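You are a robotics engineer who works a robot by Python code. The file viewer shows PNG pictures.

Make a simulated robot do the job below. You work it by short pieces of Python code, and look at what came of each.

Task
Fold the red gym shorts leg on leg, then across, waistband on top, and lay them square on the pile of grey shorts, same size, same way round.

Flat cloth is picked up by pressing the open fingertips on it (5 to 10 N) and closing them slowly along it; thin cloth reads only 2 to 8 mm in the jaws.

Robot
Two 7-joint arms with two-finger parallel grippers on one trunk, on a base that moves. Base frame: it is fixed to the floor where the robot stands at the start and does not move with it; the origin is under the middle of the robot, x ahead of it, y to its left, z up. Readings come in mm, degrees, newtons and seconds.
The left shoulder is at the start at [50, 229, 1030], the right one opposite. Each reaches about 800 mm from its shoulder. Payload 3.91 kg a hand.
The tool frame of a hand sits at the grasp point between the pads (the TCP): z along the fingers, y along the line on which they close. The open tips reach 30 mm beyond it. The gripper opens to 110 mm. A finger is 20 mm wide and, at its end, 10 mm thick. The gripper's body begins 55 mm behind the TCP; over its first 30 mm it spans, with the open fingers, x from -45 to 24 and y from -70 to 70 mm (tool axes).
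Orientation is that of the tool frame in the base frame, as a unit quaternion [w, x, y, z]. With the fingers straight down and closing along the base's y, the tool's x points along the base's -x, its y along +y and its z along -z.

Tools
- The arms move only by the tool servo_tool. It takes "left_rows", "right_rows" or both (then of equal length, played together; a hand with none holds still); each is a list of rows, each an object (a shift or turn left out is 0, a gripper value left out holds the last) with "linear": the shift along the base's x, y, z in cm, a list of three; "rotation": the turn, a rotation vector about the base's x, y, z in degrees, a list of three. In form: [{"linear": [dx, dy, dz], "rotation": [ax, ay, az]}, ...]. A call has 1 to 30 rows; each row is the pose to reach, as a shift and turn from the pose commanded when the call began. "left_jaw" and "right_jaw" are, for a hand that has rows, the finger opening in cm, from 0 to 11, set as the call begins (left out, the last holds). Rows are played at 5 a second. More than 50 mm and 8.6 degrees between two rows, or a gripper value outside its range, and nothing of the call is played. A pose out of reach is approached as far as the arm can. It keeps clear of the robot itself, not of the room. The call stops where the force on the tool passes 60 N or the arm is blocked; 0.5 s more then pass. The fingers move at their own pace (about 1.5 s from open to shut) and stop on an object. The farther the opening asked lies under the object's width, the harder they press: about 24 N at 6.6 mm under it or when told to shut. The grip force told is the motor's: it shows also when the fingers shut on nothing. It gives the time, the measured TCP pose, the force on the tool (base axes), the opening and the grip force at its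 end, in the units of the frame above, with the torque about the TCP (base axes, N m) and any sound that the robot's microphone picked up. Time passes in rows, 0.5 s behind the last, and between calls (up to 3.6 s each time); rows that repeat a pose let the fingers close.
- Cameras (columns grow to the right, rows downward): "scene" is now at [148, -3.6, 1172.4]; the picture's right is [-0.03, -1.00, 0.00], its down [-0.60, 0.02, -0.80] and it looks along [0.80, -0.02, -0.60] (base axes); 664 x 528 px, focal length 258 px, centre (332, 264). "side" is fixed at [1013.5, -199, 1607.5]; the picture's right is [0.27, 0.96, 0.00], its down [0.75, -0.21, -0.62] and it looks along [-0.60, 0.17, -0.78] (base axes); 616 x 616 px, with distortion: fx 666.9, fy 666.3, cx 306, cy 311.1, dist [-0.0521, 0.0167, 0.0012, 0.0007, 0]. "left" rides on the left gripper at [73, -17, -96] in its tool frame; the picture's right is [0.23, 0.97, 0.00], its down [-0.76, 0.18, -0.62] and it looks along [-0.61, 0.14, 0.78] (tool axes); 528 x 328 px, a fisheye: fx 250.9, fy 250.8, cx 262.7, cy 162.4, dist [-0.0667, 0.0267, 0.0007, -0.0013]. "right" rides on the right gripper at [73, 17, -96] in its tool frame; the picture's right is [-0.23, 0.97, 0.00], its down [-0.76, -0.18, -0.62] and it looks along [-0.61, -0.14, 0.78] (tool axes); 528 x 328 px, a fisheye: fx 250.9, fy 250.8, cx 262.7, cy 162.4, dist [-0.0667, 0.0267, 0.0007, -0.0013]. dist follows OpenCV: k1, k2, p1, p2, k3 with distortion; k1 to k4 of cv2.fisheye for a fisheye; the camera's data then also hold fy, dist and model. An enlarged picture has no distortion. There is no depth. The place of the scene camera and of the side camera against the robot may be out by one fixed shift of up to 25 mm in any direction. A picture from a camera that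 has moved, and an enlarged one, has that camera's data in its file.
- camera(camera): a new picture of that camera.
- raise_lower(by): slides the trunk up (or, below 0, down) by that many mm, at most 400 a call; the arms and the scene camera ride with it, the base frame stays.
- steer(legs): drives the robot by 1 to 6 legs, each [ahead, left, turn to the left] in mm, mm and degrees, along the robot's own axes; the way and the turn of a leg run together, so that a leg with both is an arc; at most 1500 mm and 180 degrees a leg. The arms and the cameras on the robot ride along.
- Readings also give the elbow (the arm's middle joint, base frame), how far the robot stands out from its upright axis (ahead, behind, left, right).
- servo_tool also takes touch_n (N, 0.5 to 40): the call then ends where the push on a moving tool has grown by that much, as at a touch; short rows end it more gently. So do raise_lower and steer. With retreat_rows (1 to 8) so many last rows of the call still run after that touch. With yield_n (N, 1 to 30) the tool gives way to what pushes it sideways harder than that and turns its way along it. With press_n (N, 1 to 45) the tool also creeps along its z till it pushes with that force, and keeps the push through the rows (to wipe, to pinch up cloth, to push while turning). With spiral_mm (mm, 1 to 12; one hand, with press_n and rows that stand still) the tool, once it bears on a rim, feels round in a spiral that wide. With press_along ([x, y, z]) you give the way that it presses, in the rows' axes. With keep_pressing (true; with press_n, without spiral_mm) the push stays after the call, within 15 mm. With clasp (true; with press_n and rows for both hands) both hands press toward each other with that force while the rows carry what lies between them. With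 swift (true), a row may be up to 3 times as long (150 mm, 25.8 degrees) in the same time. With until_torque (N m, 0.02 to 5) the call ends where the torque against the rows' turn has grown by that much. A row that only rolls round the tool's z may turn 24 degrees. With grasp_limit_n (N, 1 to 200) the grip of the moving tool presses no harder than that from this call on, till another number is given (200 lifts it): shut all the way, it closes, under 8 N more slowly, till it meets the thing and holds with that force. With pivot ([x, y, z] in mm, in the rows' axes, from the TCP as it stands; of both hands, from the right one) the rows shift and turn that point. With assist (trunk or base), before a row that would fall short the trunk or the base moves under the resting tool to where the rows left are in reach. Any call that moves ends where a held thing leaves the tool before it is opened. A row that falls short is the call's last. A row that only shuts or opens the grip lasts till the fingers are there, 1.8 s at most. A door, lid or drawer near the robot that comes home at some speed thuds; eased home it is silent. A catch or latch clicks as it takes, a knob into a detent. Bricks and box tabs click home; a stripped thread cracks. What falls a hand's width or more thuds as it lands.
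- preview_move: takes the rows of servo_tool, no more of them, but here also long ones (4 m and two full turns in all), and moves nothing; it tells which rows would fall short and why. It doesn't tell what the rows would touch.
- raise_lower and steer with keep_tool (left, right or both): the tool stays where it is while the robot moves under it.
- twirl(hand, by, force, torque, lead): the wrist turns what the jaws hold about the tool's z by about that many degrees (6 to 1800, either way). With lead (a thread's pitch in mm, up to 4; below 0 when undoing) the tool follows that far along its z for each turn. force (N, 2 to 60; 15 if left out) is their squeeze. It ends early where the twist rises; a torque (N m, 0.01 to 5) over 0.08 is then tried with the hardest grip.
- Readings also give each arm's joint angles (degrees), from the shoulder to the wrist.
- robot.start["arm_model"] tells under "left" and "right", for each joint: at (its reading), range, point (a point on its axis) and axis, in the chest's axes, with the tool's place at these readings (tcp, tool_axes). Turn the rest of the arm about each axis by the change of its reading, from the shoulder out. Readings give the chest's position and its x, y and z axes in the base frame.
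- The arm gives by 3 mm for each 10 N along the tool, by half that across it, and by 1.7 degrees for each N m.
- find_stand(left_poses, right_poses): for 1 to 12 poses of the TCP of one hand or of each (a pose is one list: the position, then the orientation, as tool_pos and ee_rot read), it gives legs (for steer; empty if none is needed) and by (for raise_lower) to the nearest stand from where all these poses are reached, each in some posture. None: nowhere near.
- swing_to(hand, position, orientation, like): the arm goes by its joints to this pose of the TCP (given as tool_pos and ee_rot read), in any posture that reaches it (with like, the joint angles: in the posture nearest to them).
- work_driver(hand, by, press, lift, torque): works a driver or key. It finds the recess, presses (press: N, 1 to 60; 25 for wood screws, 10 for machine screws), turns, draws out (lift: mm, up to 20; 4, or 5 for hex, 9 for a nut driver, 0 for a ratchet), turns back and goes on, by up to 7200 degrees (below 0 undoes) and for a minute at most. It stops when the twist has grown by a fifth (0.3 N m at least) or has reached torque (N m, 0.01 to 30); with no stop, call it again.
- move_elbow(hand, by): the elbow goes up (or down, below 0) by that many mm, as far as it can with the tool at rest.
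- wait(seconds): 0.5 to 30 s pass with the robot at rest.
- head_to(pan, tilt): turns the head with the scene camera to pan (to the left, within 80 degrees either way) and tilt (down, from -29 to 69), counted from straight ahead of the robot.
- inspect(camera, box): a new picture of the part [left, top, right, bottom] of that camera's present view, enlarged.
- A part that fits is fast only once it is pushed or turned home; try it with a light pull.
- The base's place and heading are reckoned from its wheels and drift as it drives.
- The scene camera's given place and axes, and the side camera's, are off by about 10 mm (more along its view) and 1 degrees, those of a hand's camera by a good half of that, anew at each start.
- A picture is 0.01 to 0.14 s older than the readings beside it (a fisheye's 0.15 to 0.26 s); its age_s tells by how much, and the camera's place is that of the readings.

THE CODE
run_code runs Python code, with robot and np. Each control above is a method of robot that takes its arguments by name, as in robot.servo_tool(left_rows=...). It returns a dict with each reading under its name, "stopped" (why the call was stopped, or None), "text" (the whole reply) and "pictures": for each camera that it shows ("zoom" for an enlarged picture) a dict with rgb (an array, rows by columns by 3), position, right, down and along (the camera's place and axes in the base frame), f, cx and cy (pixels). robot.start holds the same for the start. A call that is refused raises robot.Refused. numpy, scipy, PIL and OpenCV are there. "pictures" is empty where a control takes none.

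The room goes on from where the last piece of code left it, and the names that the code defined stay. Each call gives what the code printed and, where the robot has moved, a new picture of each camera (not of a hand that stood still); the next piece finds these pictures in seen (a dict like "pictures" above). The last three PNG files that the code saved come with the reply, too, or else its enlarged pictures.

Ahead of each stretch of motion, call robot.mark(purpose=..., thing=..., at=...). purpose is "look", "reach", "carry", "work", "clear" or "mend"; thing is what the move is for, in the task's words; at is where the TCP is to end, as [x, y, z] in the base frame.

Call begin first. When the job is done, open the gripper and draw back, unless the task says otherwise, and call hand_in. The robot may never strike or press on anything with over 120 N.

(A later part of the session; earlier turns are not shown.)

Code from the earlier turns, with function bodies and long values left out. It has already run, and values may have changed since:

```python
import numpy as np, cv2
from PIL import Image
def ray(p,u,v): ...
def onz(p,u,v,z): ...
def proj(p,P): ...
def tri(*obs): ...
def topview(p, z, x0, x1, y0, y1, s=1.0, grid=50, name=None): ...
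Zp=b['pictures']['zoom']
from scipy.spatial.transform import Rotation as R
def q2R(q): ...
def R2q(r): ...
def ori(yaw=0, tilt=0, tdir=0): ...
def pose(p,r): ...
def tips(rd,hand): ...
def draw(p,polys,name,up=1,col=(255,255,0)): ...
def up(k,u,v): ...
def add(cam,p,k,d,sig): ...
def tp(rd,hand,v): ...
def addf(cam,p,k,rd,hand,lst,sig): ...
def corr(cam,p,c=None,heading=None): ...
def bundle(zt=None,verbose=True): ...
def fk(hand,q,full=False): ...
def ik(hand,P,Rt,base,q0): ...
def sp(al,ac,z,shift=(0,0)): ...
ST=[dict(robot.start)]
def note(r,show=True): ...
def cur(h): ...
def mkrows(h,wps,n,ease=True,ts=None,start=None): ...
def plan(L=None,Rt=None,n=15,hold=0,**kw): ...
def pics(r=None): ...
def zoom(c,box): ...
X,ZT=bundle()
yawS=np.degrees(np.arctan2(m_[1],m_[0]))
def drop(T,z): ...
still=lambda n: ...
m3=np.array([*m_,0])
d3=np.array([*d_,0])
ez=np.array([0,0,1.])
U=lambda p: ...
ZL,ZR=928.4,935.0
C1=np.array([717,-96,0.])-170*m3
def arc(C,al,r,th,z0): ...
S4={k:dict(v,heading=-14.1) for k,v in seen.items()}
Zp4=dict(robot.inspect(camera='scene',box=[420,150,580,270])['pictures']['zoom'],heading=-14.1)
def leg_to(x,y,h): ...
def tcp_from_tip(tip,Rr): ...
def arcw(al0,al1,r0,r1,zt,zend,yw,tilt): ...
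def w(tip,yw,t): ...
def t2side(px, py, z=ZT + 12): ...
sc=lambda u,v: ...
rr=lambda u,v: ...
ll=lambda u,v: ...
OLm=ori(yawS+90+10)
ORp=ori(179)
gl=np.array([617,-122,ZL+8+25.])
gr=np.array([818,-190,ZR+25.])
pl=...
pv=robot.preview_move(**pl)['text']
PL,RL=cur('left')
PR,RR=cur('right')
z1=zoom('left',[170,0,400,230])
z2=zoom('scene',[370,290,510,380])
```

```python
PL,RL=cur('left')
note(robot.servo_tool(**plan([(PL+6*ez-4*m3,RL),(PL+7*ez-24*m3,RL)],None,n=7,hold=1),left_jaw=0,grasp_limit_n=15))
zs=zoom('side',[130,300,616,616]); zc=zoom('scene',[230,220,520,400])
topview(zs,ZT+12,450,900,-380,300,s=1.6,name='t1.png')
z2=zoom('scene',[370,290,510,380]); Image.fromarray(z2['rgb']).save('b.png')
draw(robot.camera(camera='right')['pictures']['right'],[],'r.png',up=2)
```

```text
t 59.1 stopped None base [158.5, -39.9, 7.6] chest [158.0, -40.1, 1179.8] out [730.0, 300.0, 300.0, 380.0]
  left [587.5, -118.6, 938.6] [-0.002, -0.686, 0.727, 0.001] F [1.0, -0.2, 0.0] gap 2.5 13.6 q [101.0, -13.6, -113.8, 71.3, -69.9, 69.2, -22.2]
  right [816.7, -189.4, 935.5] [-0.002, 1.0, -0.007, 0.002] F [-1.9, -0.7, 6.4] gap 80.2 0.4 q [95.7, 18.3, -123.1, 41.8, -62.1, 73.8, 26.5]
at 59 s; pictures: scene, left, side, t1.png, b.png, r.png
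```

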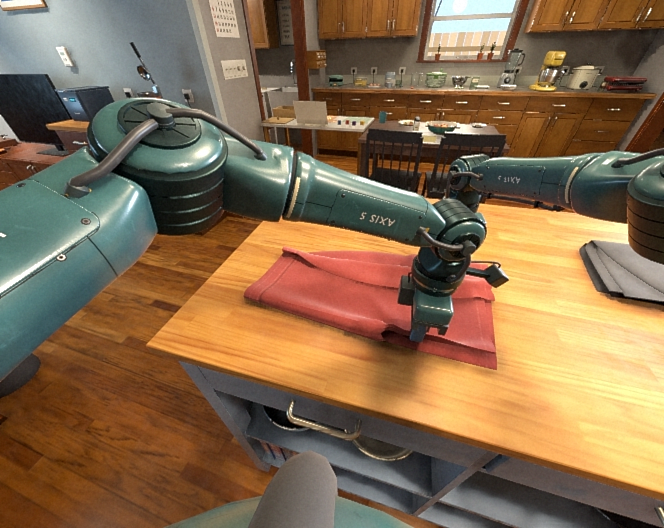

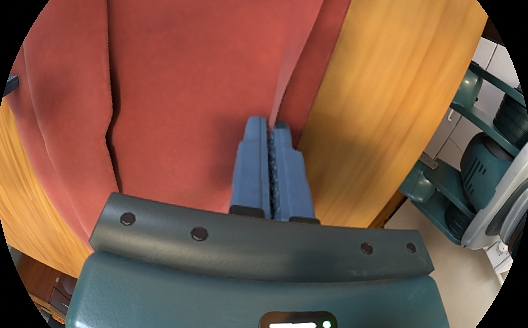

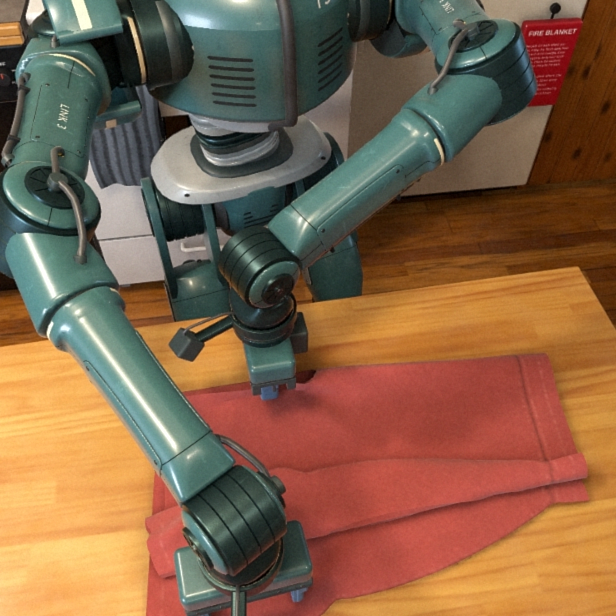

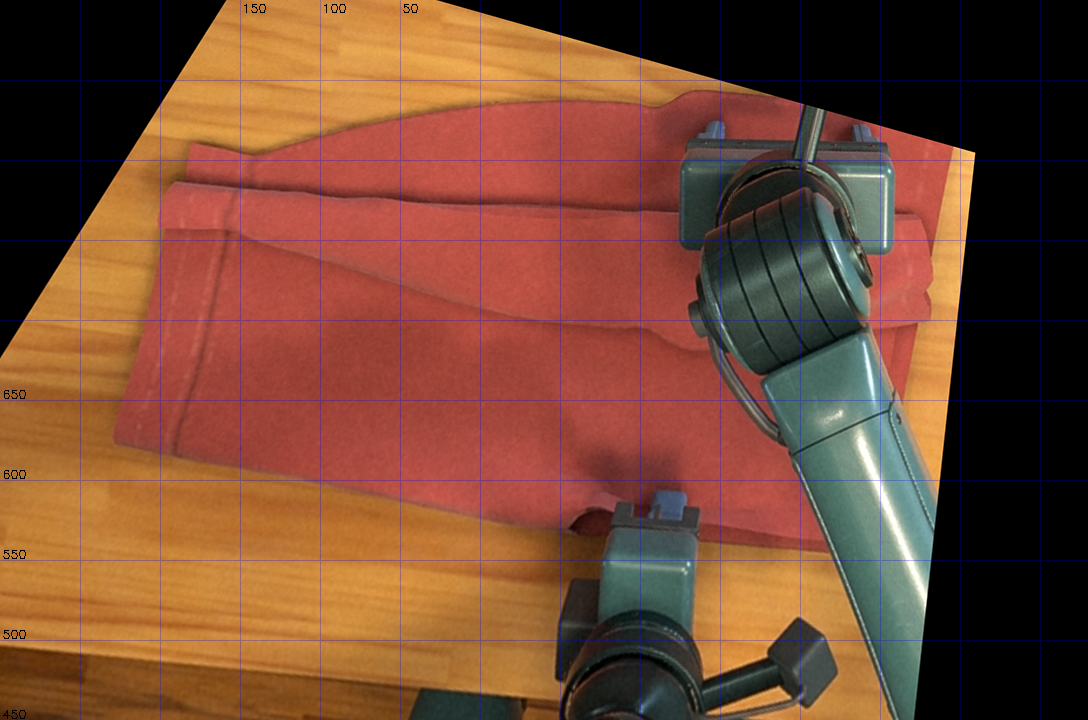

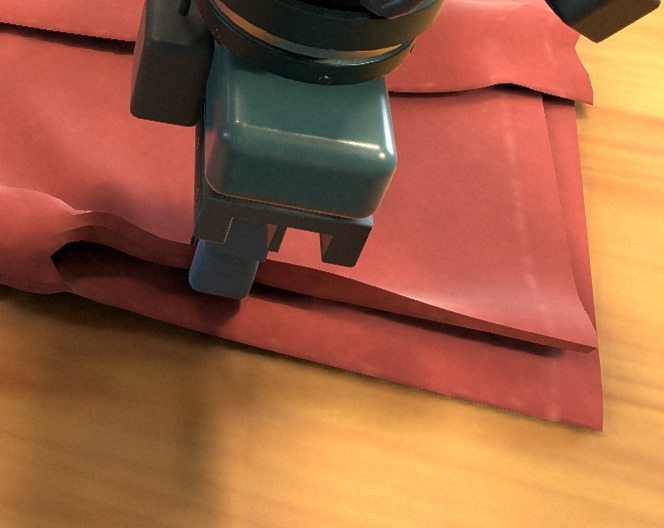

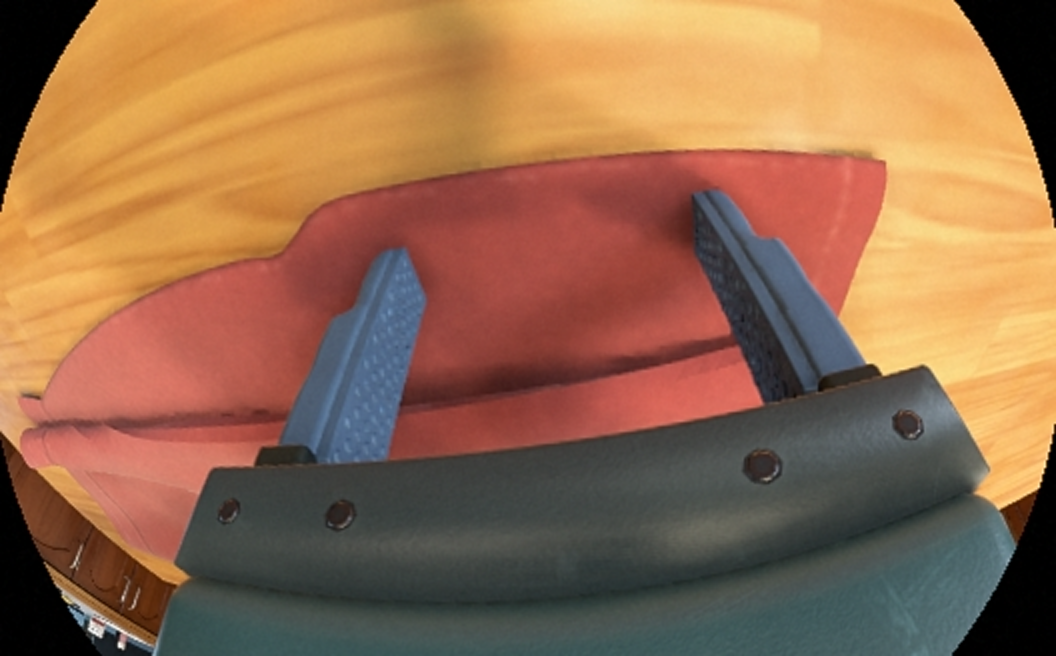

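```python
PL,RL=cur('left'); PR,RR=cur('right')
note(robot.servo_tool(**plan([(PL-4*m3-3*ez,RL),(PL-13*m3-2*ez,RL),(PL-26*m3+1*ez,RL)],None,n=6,ease=False,ts=[0,.33,.66,1]),left_jaw=2.4,grasp_limit_n=200))
PL,RL=cur('left')
ZL4,ZR4=932.5,939.8
sL=np.array([716,95,ZL4+14]); sR=np.array([674,-168,ZR4+14])
L=[(PL+40*ez-3*m3,RL),(np.array([650,10,1000.]),ori(125)),(sL+[-3,-5,25],ori(160)),(sL,ori(162))]
Rr=[(PR+30*ez,RR),(np.array([790,-188,1000.]),ori(179)),(sR+[15,-2,35],ori(179)),(sR,ori(179))]
rowsL=mkrows('left',L,20,ts=[0,.2,.52,.84,1]); rowsR=mkrows('right',Rr,20,ts=[0,.25,.5,.86,1])
pv=robot.preview_move(left_rows=rowsL,right_rows=rowsR)['text']; print(pv)
if 'every row' in pv:
    robot.mark(purpose='mend',thing='turned-back side seam of the red shorts',at=sL.tolist())
    # fingers stay as they are till the hands are off the cloth
    note(robot.servo_tool(left_rows=rowsL[:4],right_rows=rowsR[:4]),False)
    def rest(rows,k):
        l0=np.array(rows[k-1]['linear']); r0=R.from_rotvec(np.radians(rows[k-1]['rotation']))
        return [dict(linear=(np.array(r['linear'])-l0).round(3).tolist(),rotation=np.degrees((R.from_rotvec(np.radians(r['rotation']))*r0.inv()).as_rotvec()).round(3).tolist()) for r in rows[k:]]
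    note(robot.servo_tool(left_rows=rest(rowsL,4),right_rows=rest(rowsR,4),left_jaw=11,right_jaw=11))
    for h in('left','right'):
        T=tips(ST[0],h)
        draw(corr(h,robot.camera(camera=h)['pictures'][h]),T+drop(T,ZT+12),h+'.png',up=2)
    zc=zoom('scene',[230,220,520,400]); Image.fromarray(zc['rgb']).resize((1328,1056),Image.BICUBIC).save('a.png')
```

```text
t 60.7 stopped None base [158.5, -39.9, 7.6] chest [157.9, -40.2, 1179.8] out [730.0, 300.0, 300.0, 380.0]
  left [562.0, -112.7, 939.8] [-0.001, -0.686, 0.727, 0.0] F [0.2, -0.2, 0.3] gap 23.5 0.0 q [103.0, -11.4, -113.9, 79.4, -71.0, 67.2, -16.9]
  right [816.7, -189.4, 935.5] [-0.002, 1.0, -0.007, 0.002] F [-1.9, -0.5, 6.5] gap 80.2 0.1 q [95.7, 18.3, -123.1, 41.8, -62.1, 73.8, 26.5]
every row is in reach
t 65.6 stopped None base [158.5, -39.9, 7.6] chest [158.6, -40.3, 1179.3] out [670.0, 300.0, 320.0, 470.0]
  left [716.5, 95.0, 946.6] [0.001, 0.988, -0.157, 0.002] F [0.2, 0.1, 0.0] gap 109.8 0.0 q [101.5, 6.5, -122.8, 59.6, -62.8, 69.8, 18.9]
  right [674.3, -167.6, 948.8] [0.003, 1.0, -0.01, -0.003] F [0.1, -0.3, -0.1] gap 110.0 0.0 q [109.4, 35.2, -125.4, 93.4, -74.2, 66.5, 58.9]
at 66 s; pictures: scene, right, left, side, left.png, right.png, a.png
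```

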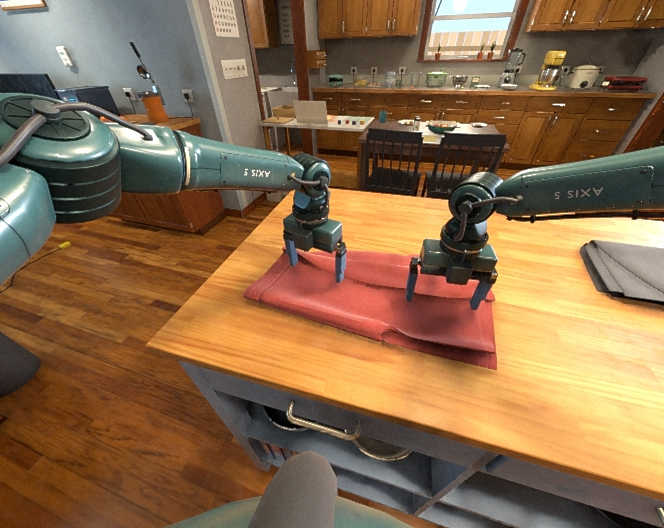

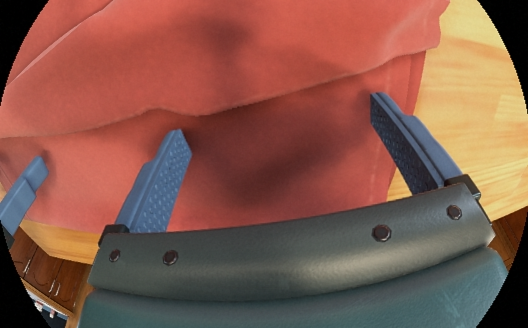

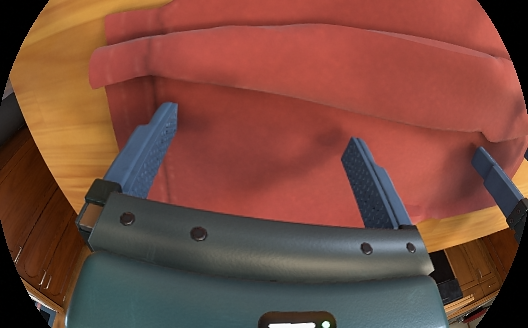

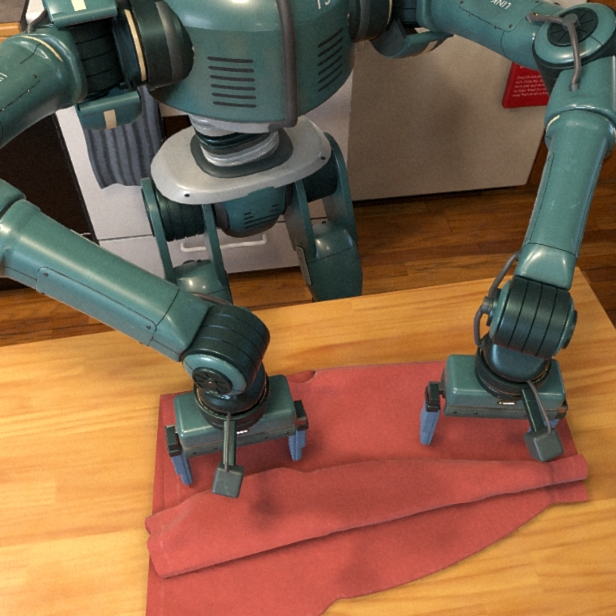

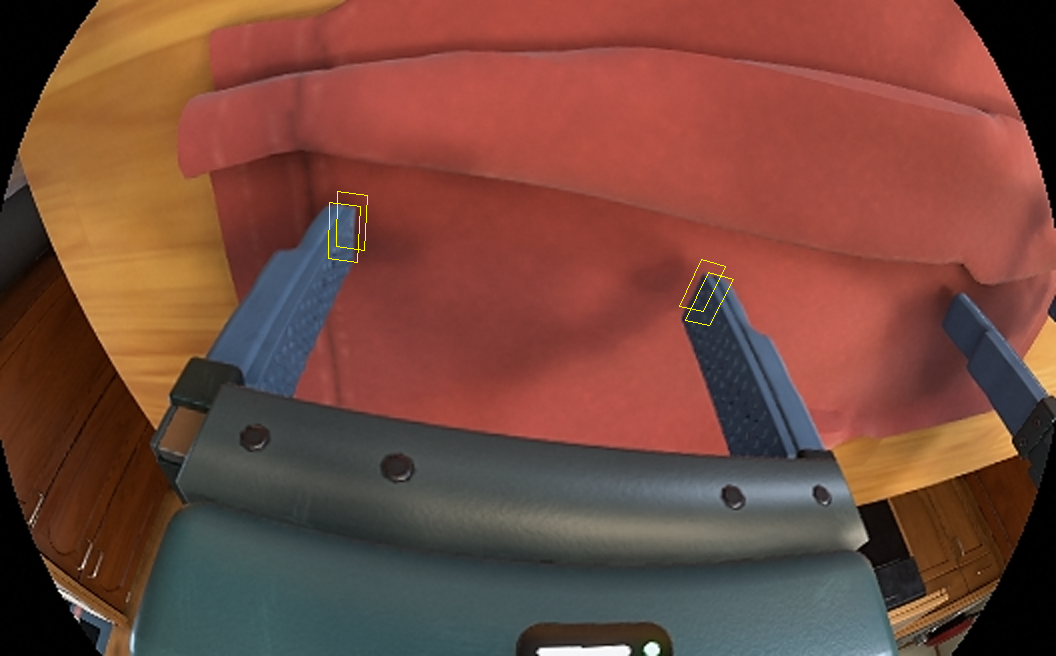

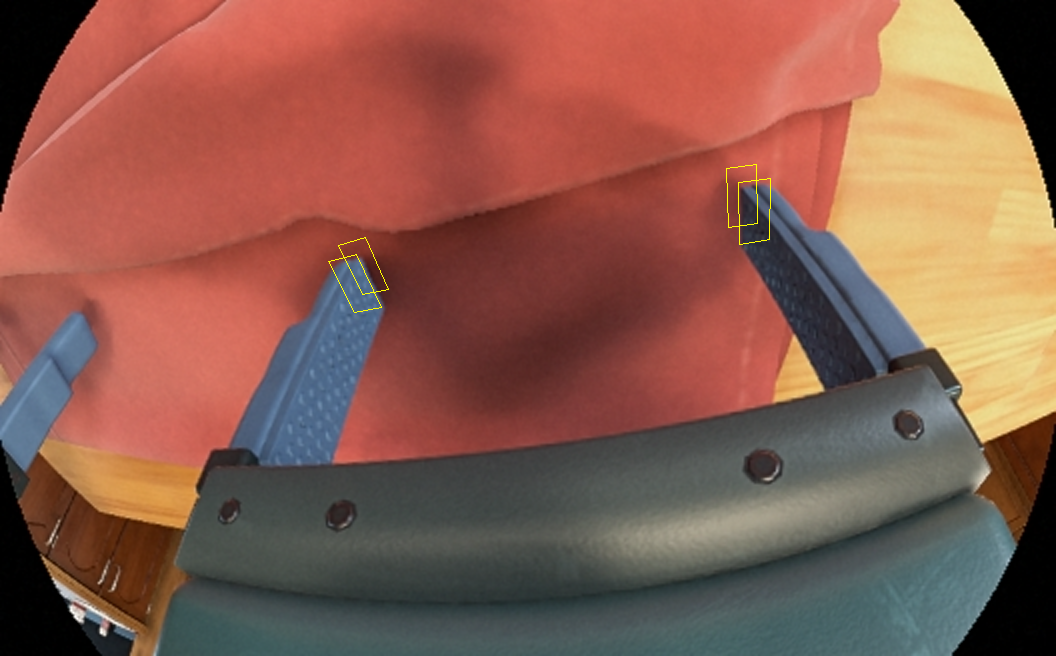

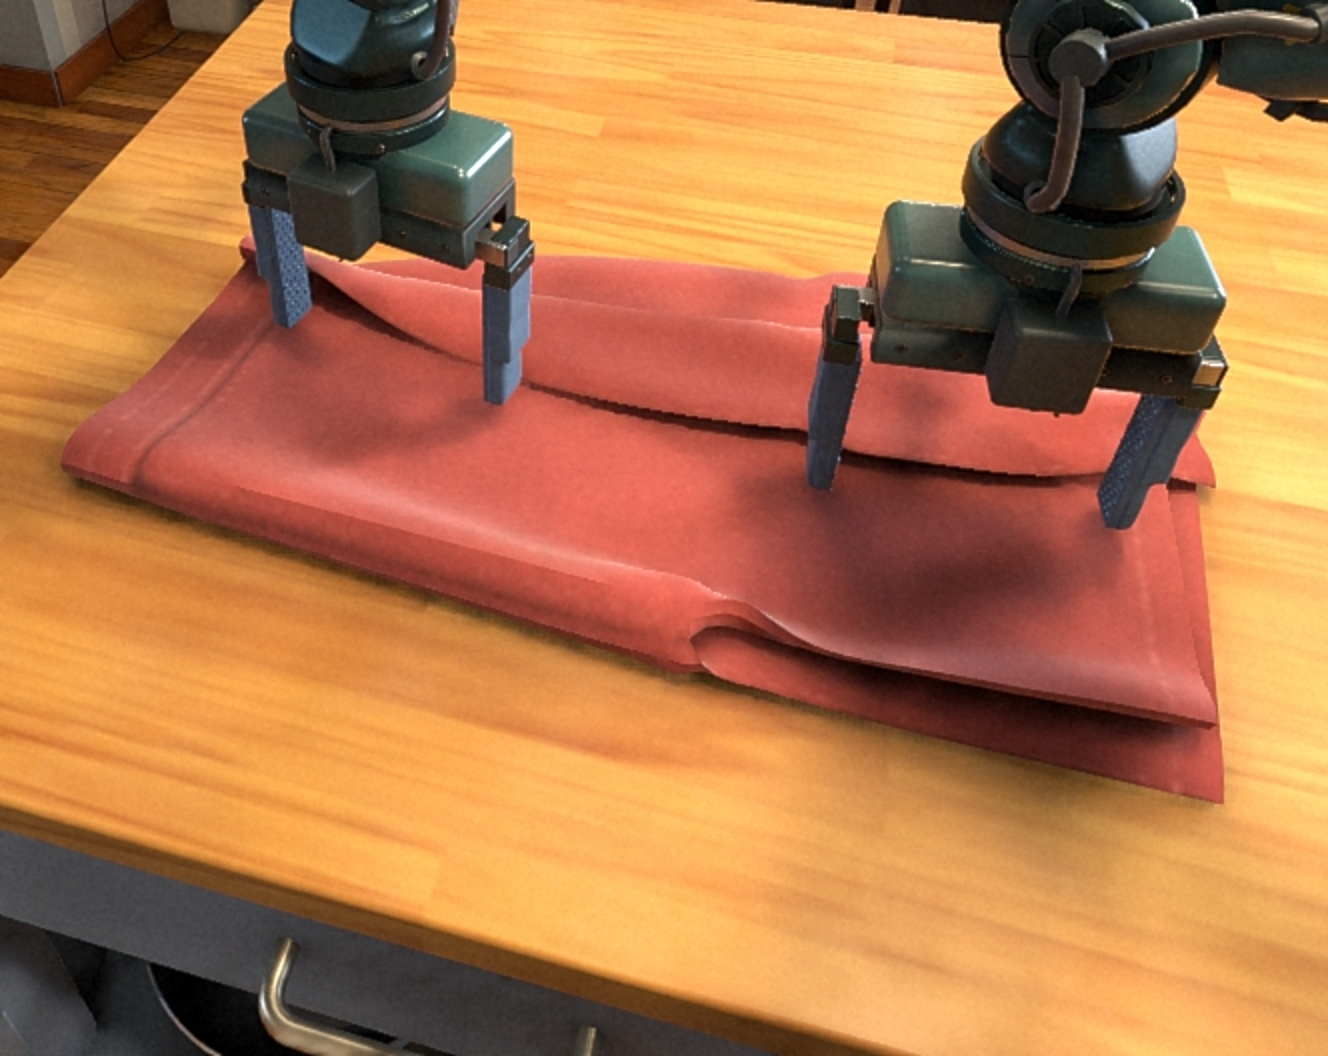

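```python
def sw_(x,y,z,yaw,t):  # x,y: tip centre; z: TCP height a vertical hand would have with the same lowest point
    r_=ori(yaw,t,0); tip=np.array([x,y,z-30+10*np.sin(np.radians(abs(t)))]); return (tcp_from_tip(tip,r_),r_)
L=[sw_(719,95,ZL4+3.5,162,0),sw_(740,94,ZL4+3,163,1),sw_(762,92,ZL4+9,166,6),sw_(782,90,ZL4+16,168,10)]
Rr=[sw_(676,-168,ZR4+2.5,179,0),sw_(702,-168,ZR4+2,179,2),sw_(733,-169,ZR4+11,179,8),sw_(762,-170,ZR4+22,179,13)]
pl=plan(L,Rr,n=12,ts=[0,.2,.47,.74,1],ease=False)
pv=robot.preview_move(**pl)['text']; print(pv)
if 'every row' in pv:
    robot.mark(purpose='mend',thing='brush the side seam of the red shorts outward',at=sw_(850,85,ZL4+4,170,22)[0].tolist())
    note(robot.servo_tool(**pl))
    zc=zoom('scene',[230,220,520,400]); Image.fromarray(zc['rgb']).resize((1328,1056),Image.BICUBIC).save('a.png')
```

```text
every row is in reach
t 68.6 stopped None base [158.5, -39.9, 7.6] chest [158.5, -40.3, 1179.3] out [710.0, 300.0, 300.0, 460.0]
  left [776.7, 89.9, 949.8] [-0.01, 0.991, -0.104, 0.083] F [-0.2, -0.3, 0.0] gap 109.8 0.0 q [98.0, 0.2, -122.8, 44.9, -65.6, 65.6, 19.9]
  right [755.5, -170.8, 963.8] [-0.004, 0.993, -0.006, 0.115] F [-0.1, 0.0, -0.1] gap 110.0 0.1 q [108.1, 32.5, -124.4, 83.4, -82.2, 60.3, 56.1]
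at 69 s; pictures: scene, right, left, side, a.png
```

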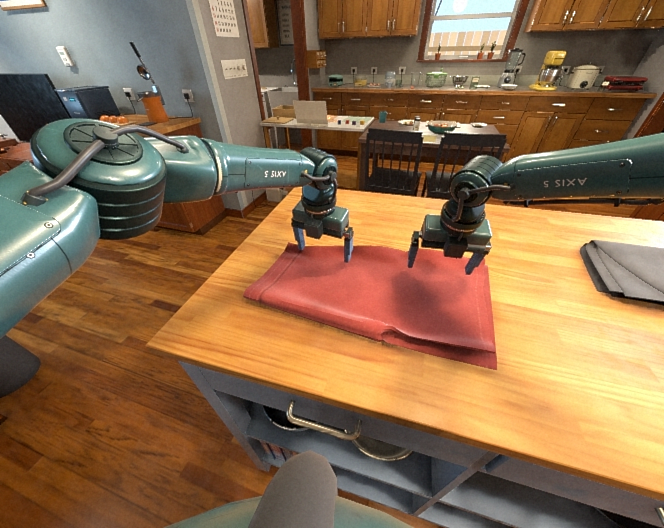

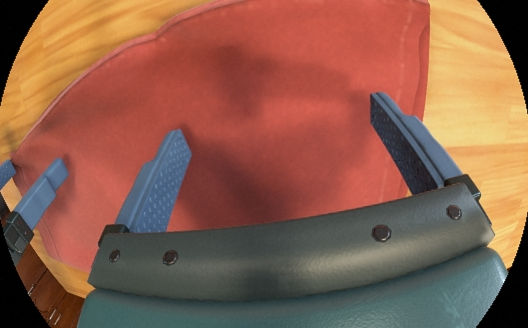

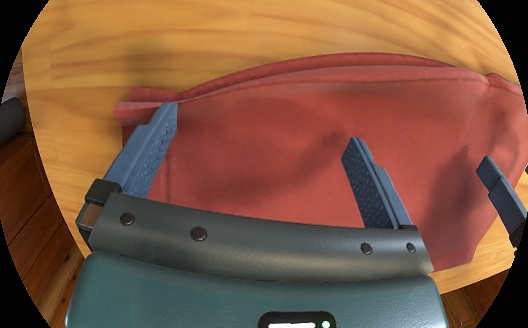

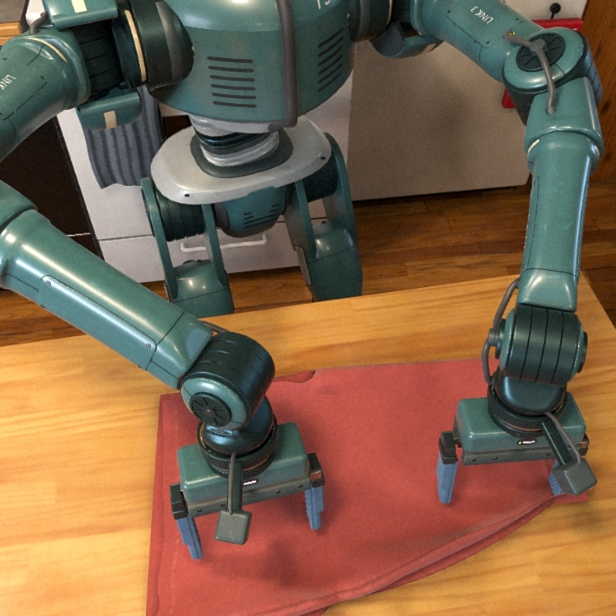

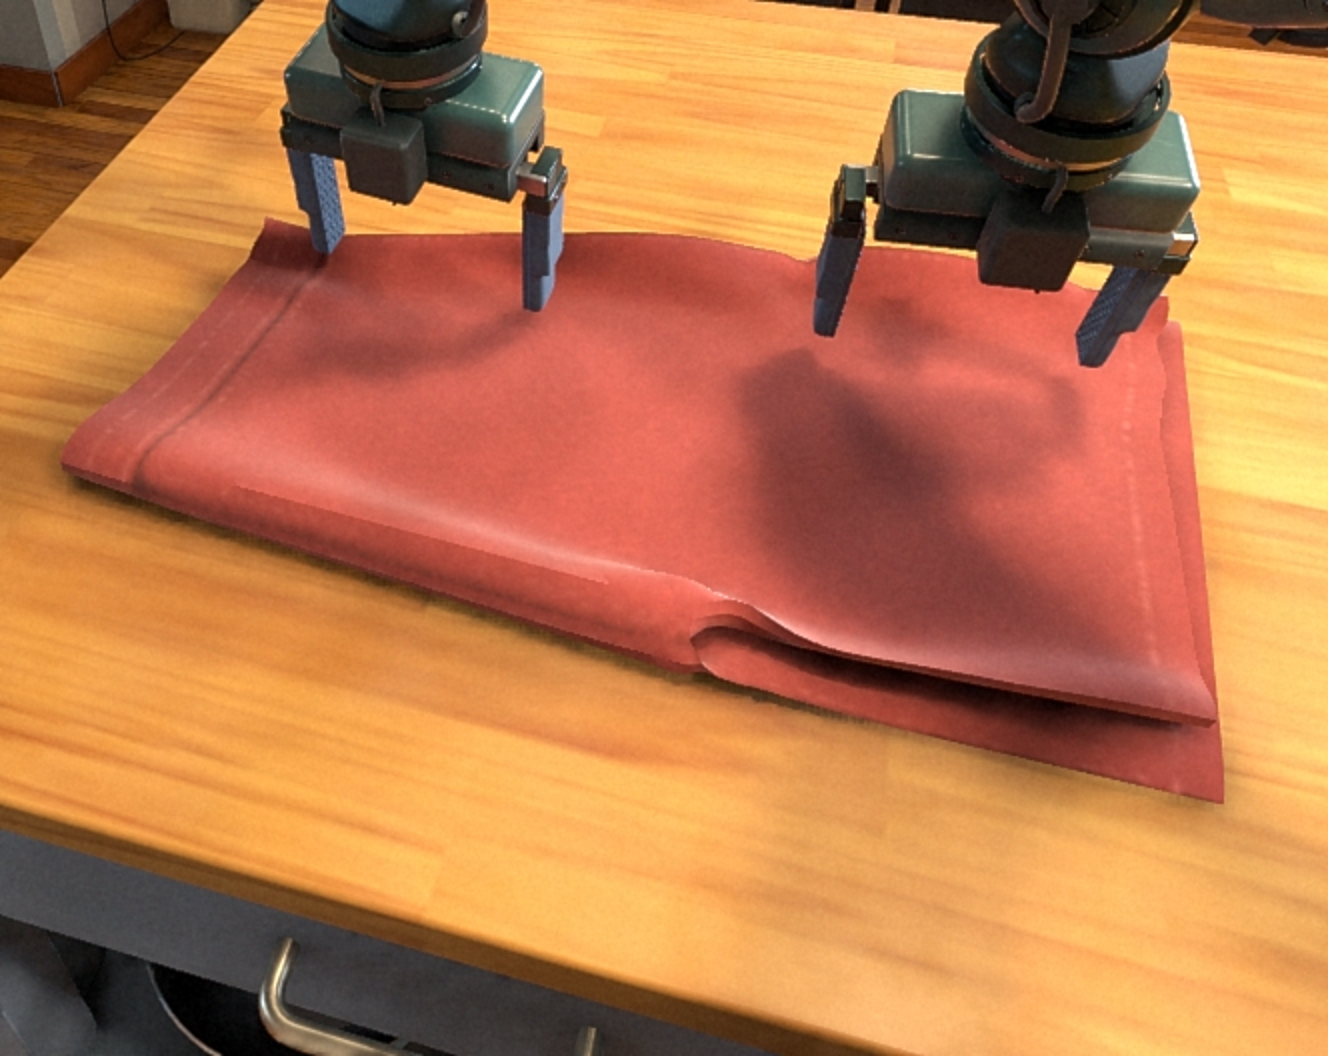

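```python
zs=zoom('side',[130,300,616,616])
topview(zs,ZT+12,450,900,-380,300,s=1.6,name='t1.png')
P=pics()
ims=[topview(P[c],ZT+12,600,900,-380,300,s=1.6) for c in('left','right')]
Image.fromarray(np.vstack(ims)).save('t2.png')
z1=zoom('left',[90,30,290,170]); z2=zoom('right',[130,0,470,140])
Image.fromarray(np.hstack([z1['rgb'],z2['rgb']])).resize((1584,792),Image.BICUBIC).save('b.png')
```

```text
at 69 s; pictures: t1.png, t2.png, b.png
```

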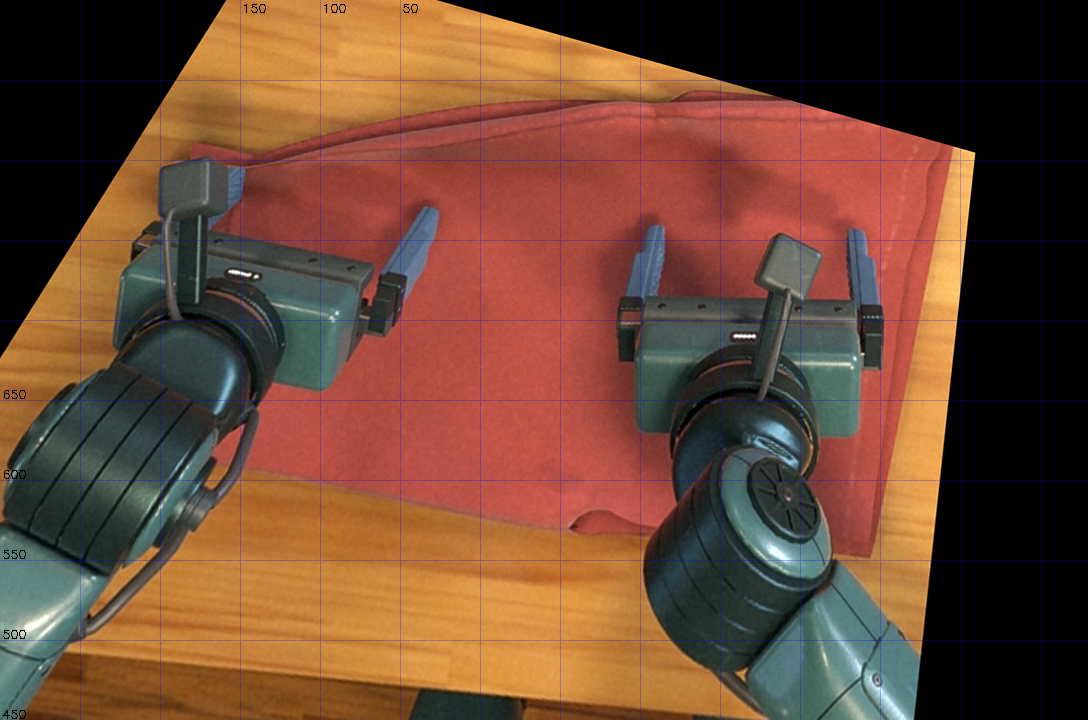

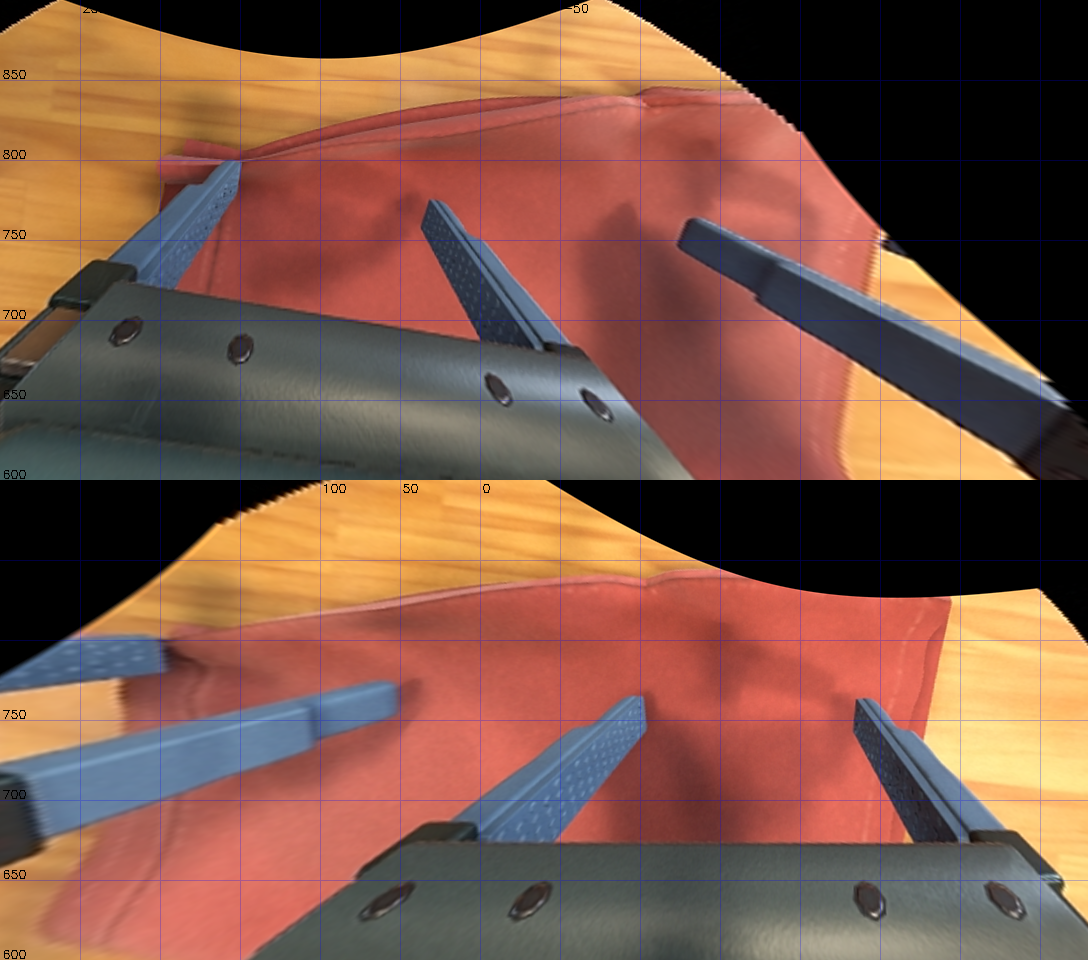

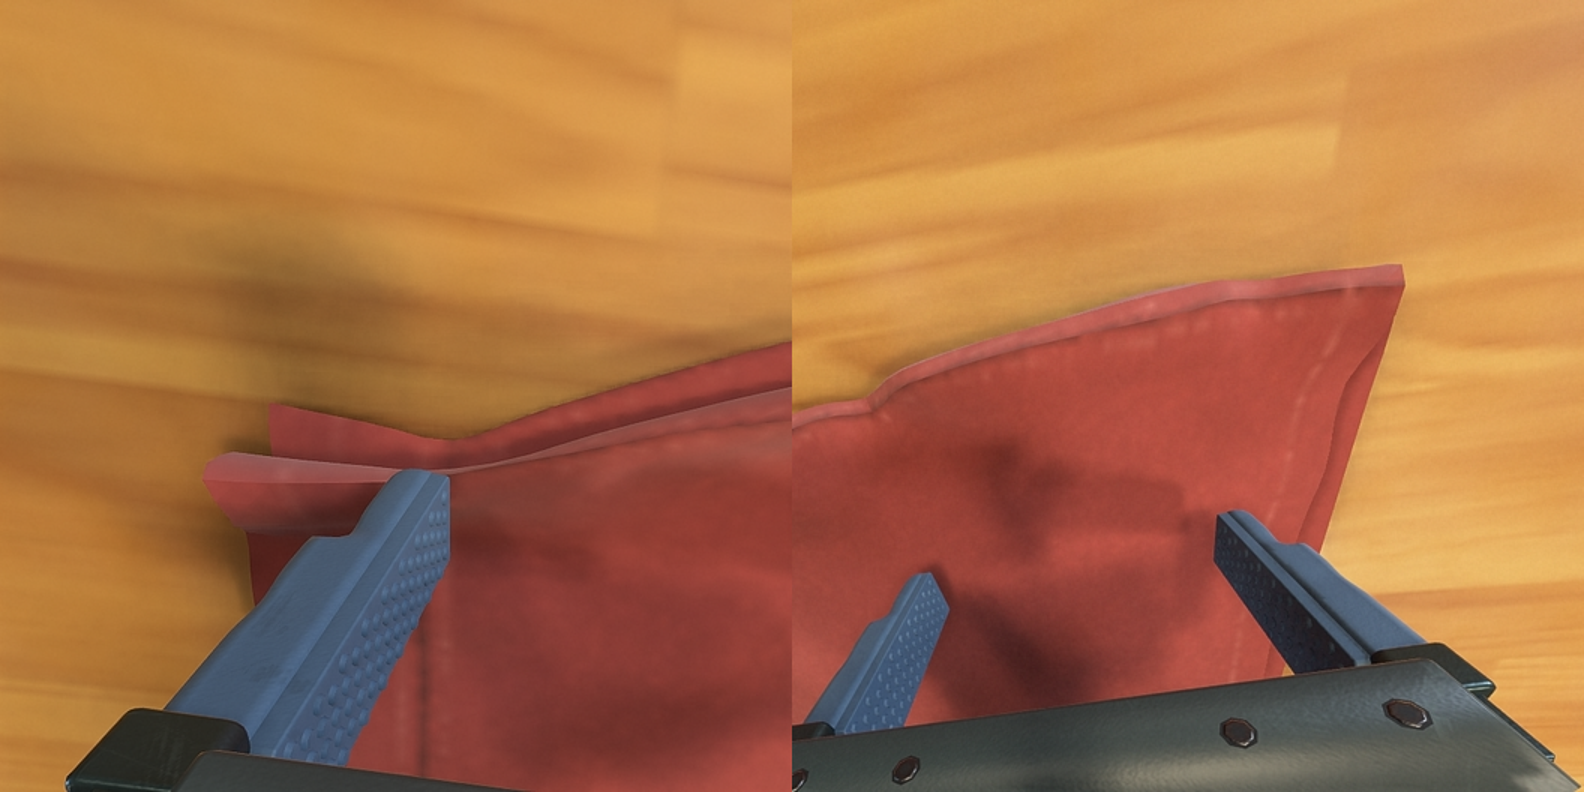

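```python
Zp4['heading']=-14.1
add('scene',Zp4,2,dict(pWL=(644,641),pWR=(1188,608),pFL=(101,326),pFR=(721,291),pWL2=(580,671),pWR2=(1132,653),pH1=(270,562),pH2=(201,556),pH3=(157,579),FR=(540,176)),5)
add('scene',Zp,2,dict(pH1=(373,681),pH2=(296,689),pH3=(252,733)),7)
im=cv2.resize(np.ascontiguousarray(S4['right']['rgb'][110:210,390:510]),None,fx=8,fy=8,interpolation=cv2.INTER_CUBIC); Image.fromarray(im).save('a.png')
z5=robot.inspect(camera='scene',box=[564,220,664,320])['pictures']['zoom']; z5['heading']=7.6; draw(z5,[],'b.png',up=2)
X,ZT=bundle()
topview(corr('scene',Zp4),920,600,1020,-900,-460,s=2,name='t3.png')
```

```text
scene [  4.4    2.78  -0.94   0.1   -0.15   0.61  -3.02  -9.21 -10.05]
side [  1.45   0.4    8.83   0.45  -0.17   0.15  -3.08   8.09 -11.89]
left [-1.6  -1.56 -6.41  0.04 -0.35  0.74 -0.    0.   -0.  ]
right [-5.33  1.12  7.08 -0.48 -0.56 -0.72 -0.    0.    0.  ]
FL [1227.7  292.1  896.8]
FR [1123.2 -922.5  896.9]
NL [493.5 355.  896.8]
NR [ 388.7 -859.8  896.9]
cr [ 788.3 -120.   903.6]
h1a [472.3 -36.5 804.1]
h1b [481.5  86.5 804.4]
h2a [ 436.9 -460.7  806.3]
h2b [ 425.5 -587.9  806.5]
hif [ 777.7 -309.9  905.6]
hin [ 709.8 -294.6  902.8]
ho [ 439.2 -228.3  909. ]
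notch [511.4 -52.1 903.6]
pFL [ 954.7 -572.6  918.5]
pFR [ 921.8 -851.9  921.9]
pH1 [ 756.8 -536.1  913.7]
pH2 [ 770.  -517.   911.4]
pH3 [ 782.8 -510.1  895.5]
pWL [ 674.  -625.4  917.5]
pWL2 [ 684.1 -615.4  900.7]
pWR [ 659.2 -832.1  913.1]
pWR2 [ 660.  -820.7  895.9]
sw [842.  100.4 902.6]
wn [668.2 205.1 908.4]
table z 896.8505693362767 cost 25.524037471961975 240 max 2.7336273835295892
at 69 s; pictures: a.png, b.png, t3.png
```

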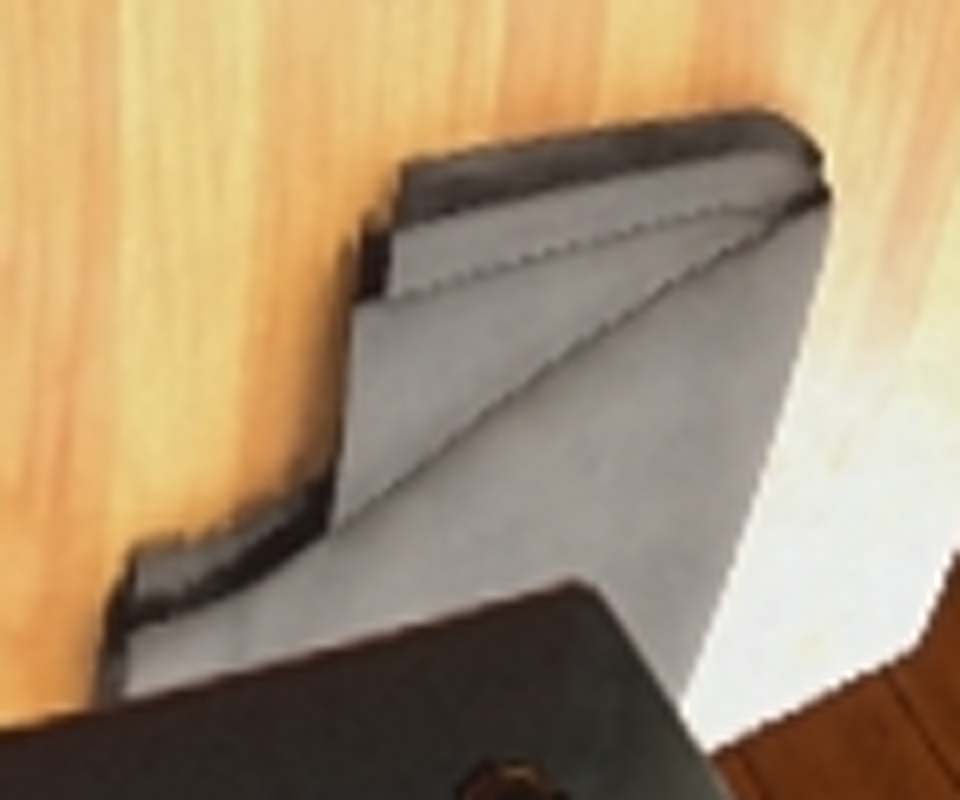

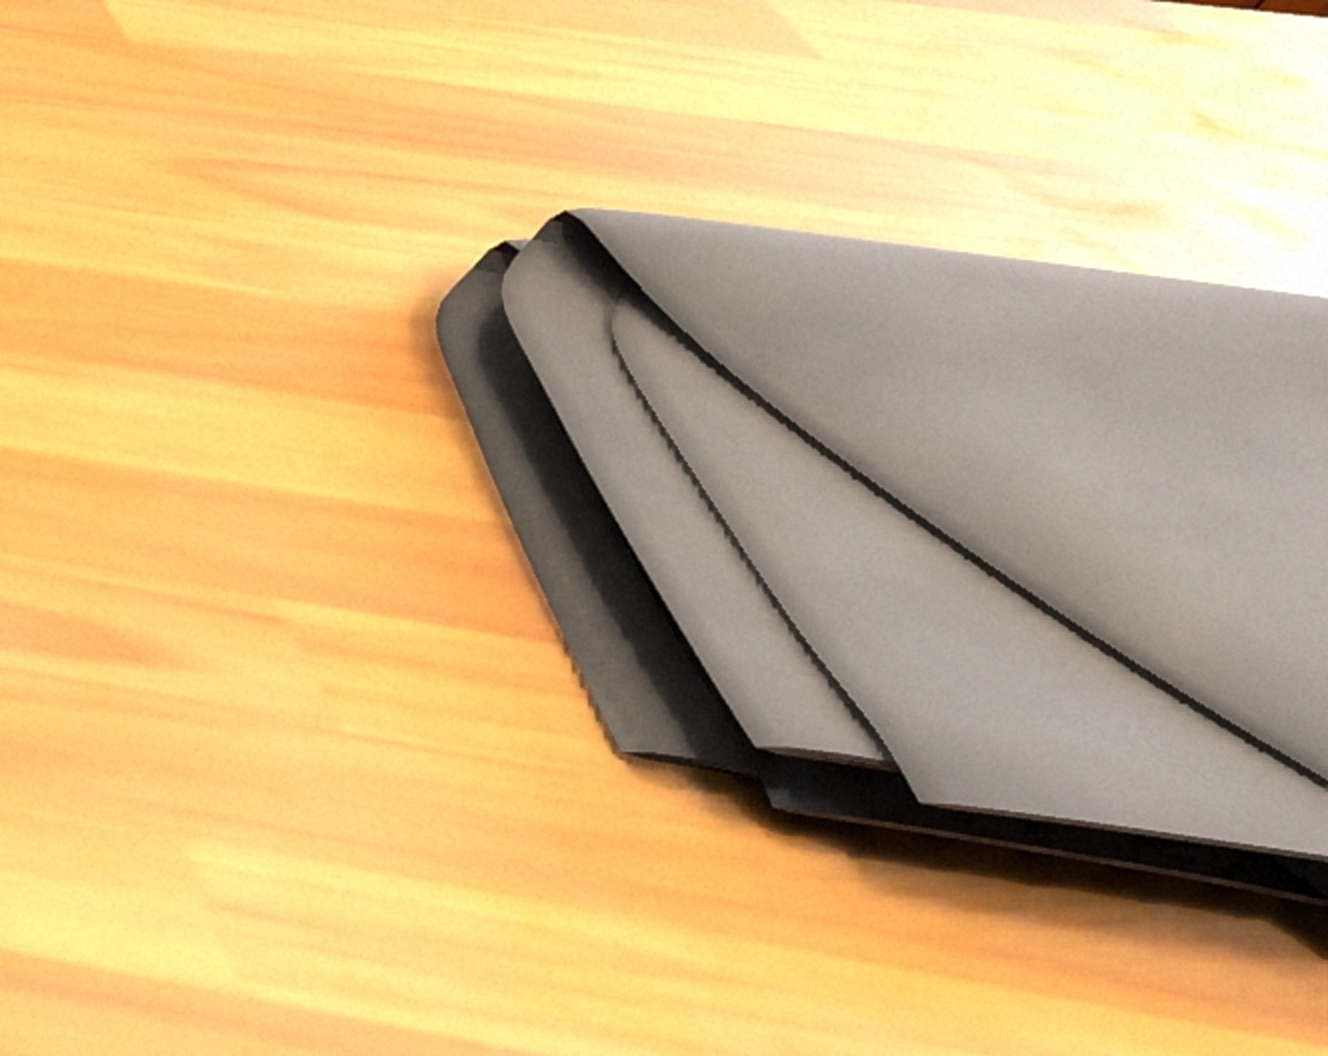

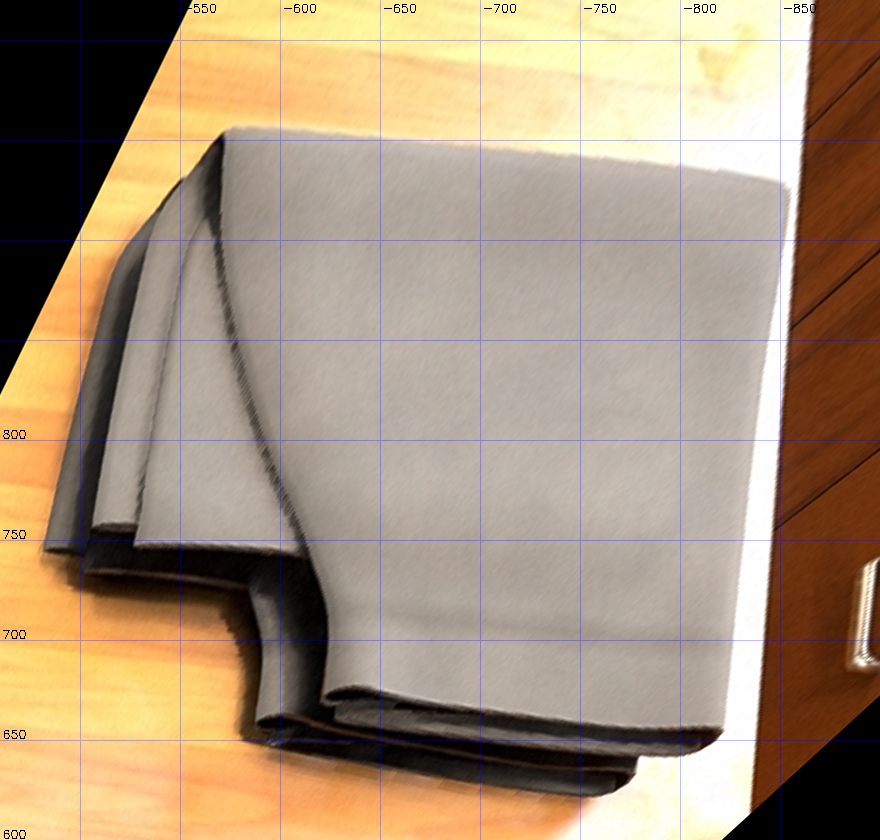

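```python
yawF=-12.3
mF=np.array([np.cos(np.radians(yawF)),np.sin(np.radians(yawF)),0]); dF=np.array([-mF[1],mF[0],0])
base_pt=C1+15*d3+15*m3
gN=base_pt+42*mF; gF=base_pt+238*mF; print(gN,gF)
print('to waist edge',(np.array([628.6,225.9,0])-gN)@dF,(np.array([810.4,184.2,0])-gF)@dF,'to hem',(np.array([551.5,-245.2,0])-gN)@dF,(np.array([828.9,-302.1,0])-gF)@dF)
OF=ori(yawF+180)
L=[sw_(789,103,ZL4+9,168,11),sw_(802,106,ZL4+3.5,168,14),sw_(824,104,ZL4+2,168,19)]
pl=plan(L,None,n=7,ts=[0,.33,.62,1],ease=False)
print(robot.preview_move(**pl)['text'])
robot.mark(purpose='mend',thing='smooth the waistband end of the red shorts',at=L[-1][0].tolist())
note(robot.servo_tool(**pl))
PL,RL=cur('left'); PR,RR=cur('right')
L=[(PL+[0,0,45],RL),(np.array([720,25,1005.]),ori(168,6,0)),(gN+(ZL4+48)*ez,OF)]
Rr=[(PR+[8,5,18],RR),(np.array([785,-135,995.]),ori(174,6,0)),(gF+(ZR4+44)*ez,OF)]
pl=plan(L,Rr,n=15,hold=1,ts=[0,.22,.58,1])
pv=robot.preview_move(**pl)['text']; print(pv)
```

```text
[611.00326658 -53.6500974    0.        ] [802.50419917 -95.40405311   0.        ]
to waist edge 276.881824420026 274.8679481908663 to hem -199.82898847822736 -196.32825251091538
every row is in reach
t 71.1 stopped None base [158.5, -39.9, 7.6] chest [158.4, -40.3, 1179.3] out [730.0, 300.0, 300.0, 460.0]
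  left [814.1, 103.5, 936.4] [-0.016, 0.981, -0.105, 0.164] F [-0.3, 0.2, 1.0] gap 109.8 0.2 q [95.0, -0.1, -123.8, 40.7, -70.0, 56.2, 18.9]
  right [755.3, -170.7, 963.8] [-0.004, 0.993, -0.006, 0.115] F [-0.1, 0.1, -0.1] gap 110.0 0.0 q [108.1, 32.5, -124.4, 83.4, -82.2, 60.3, 56.1]
every row is in reach
at 71 s; pictures: scene, left, side
```

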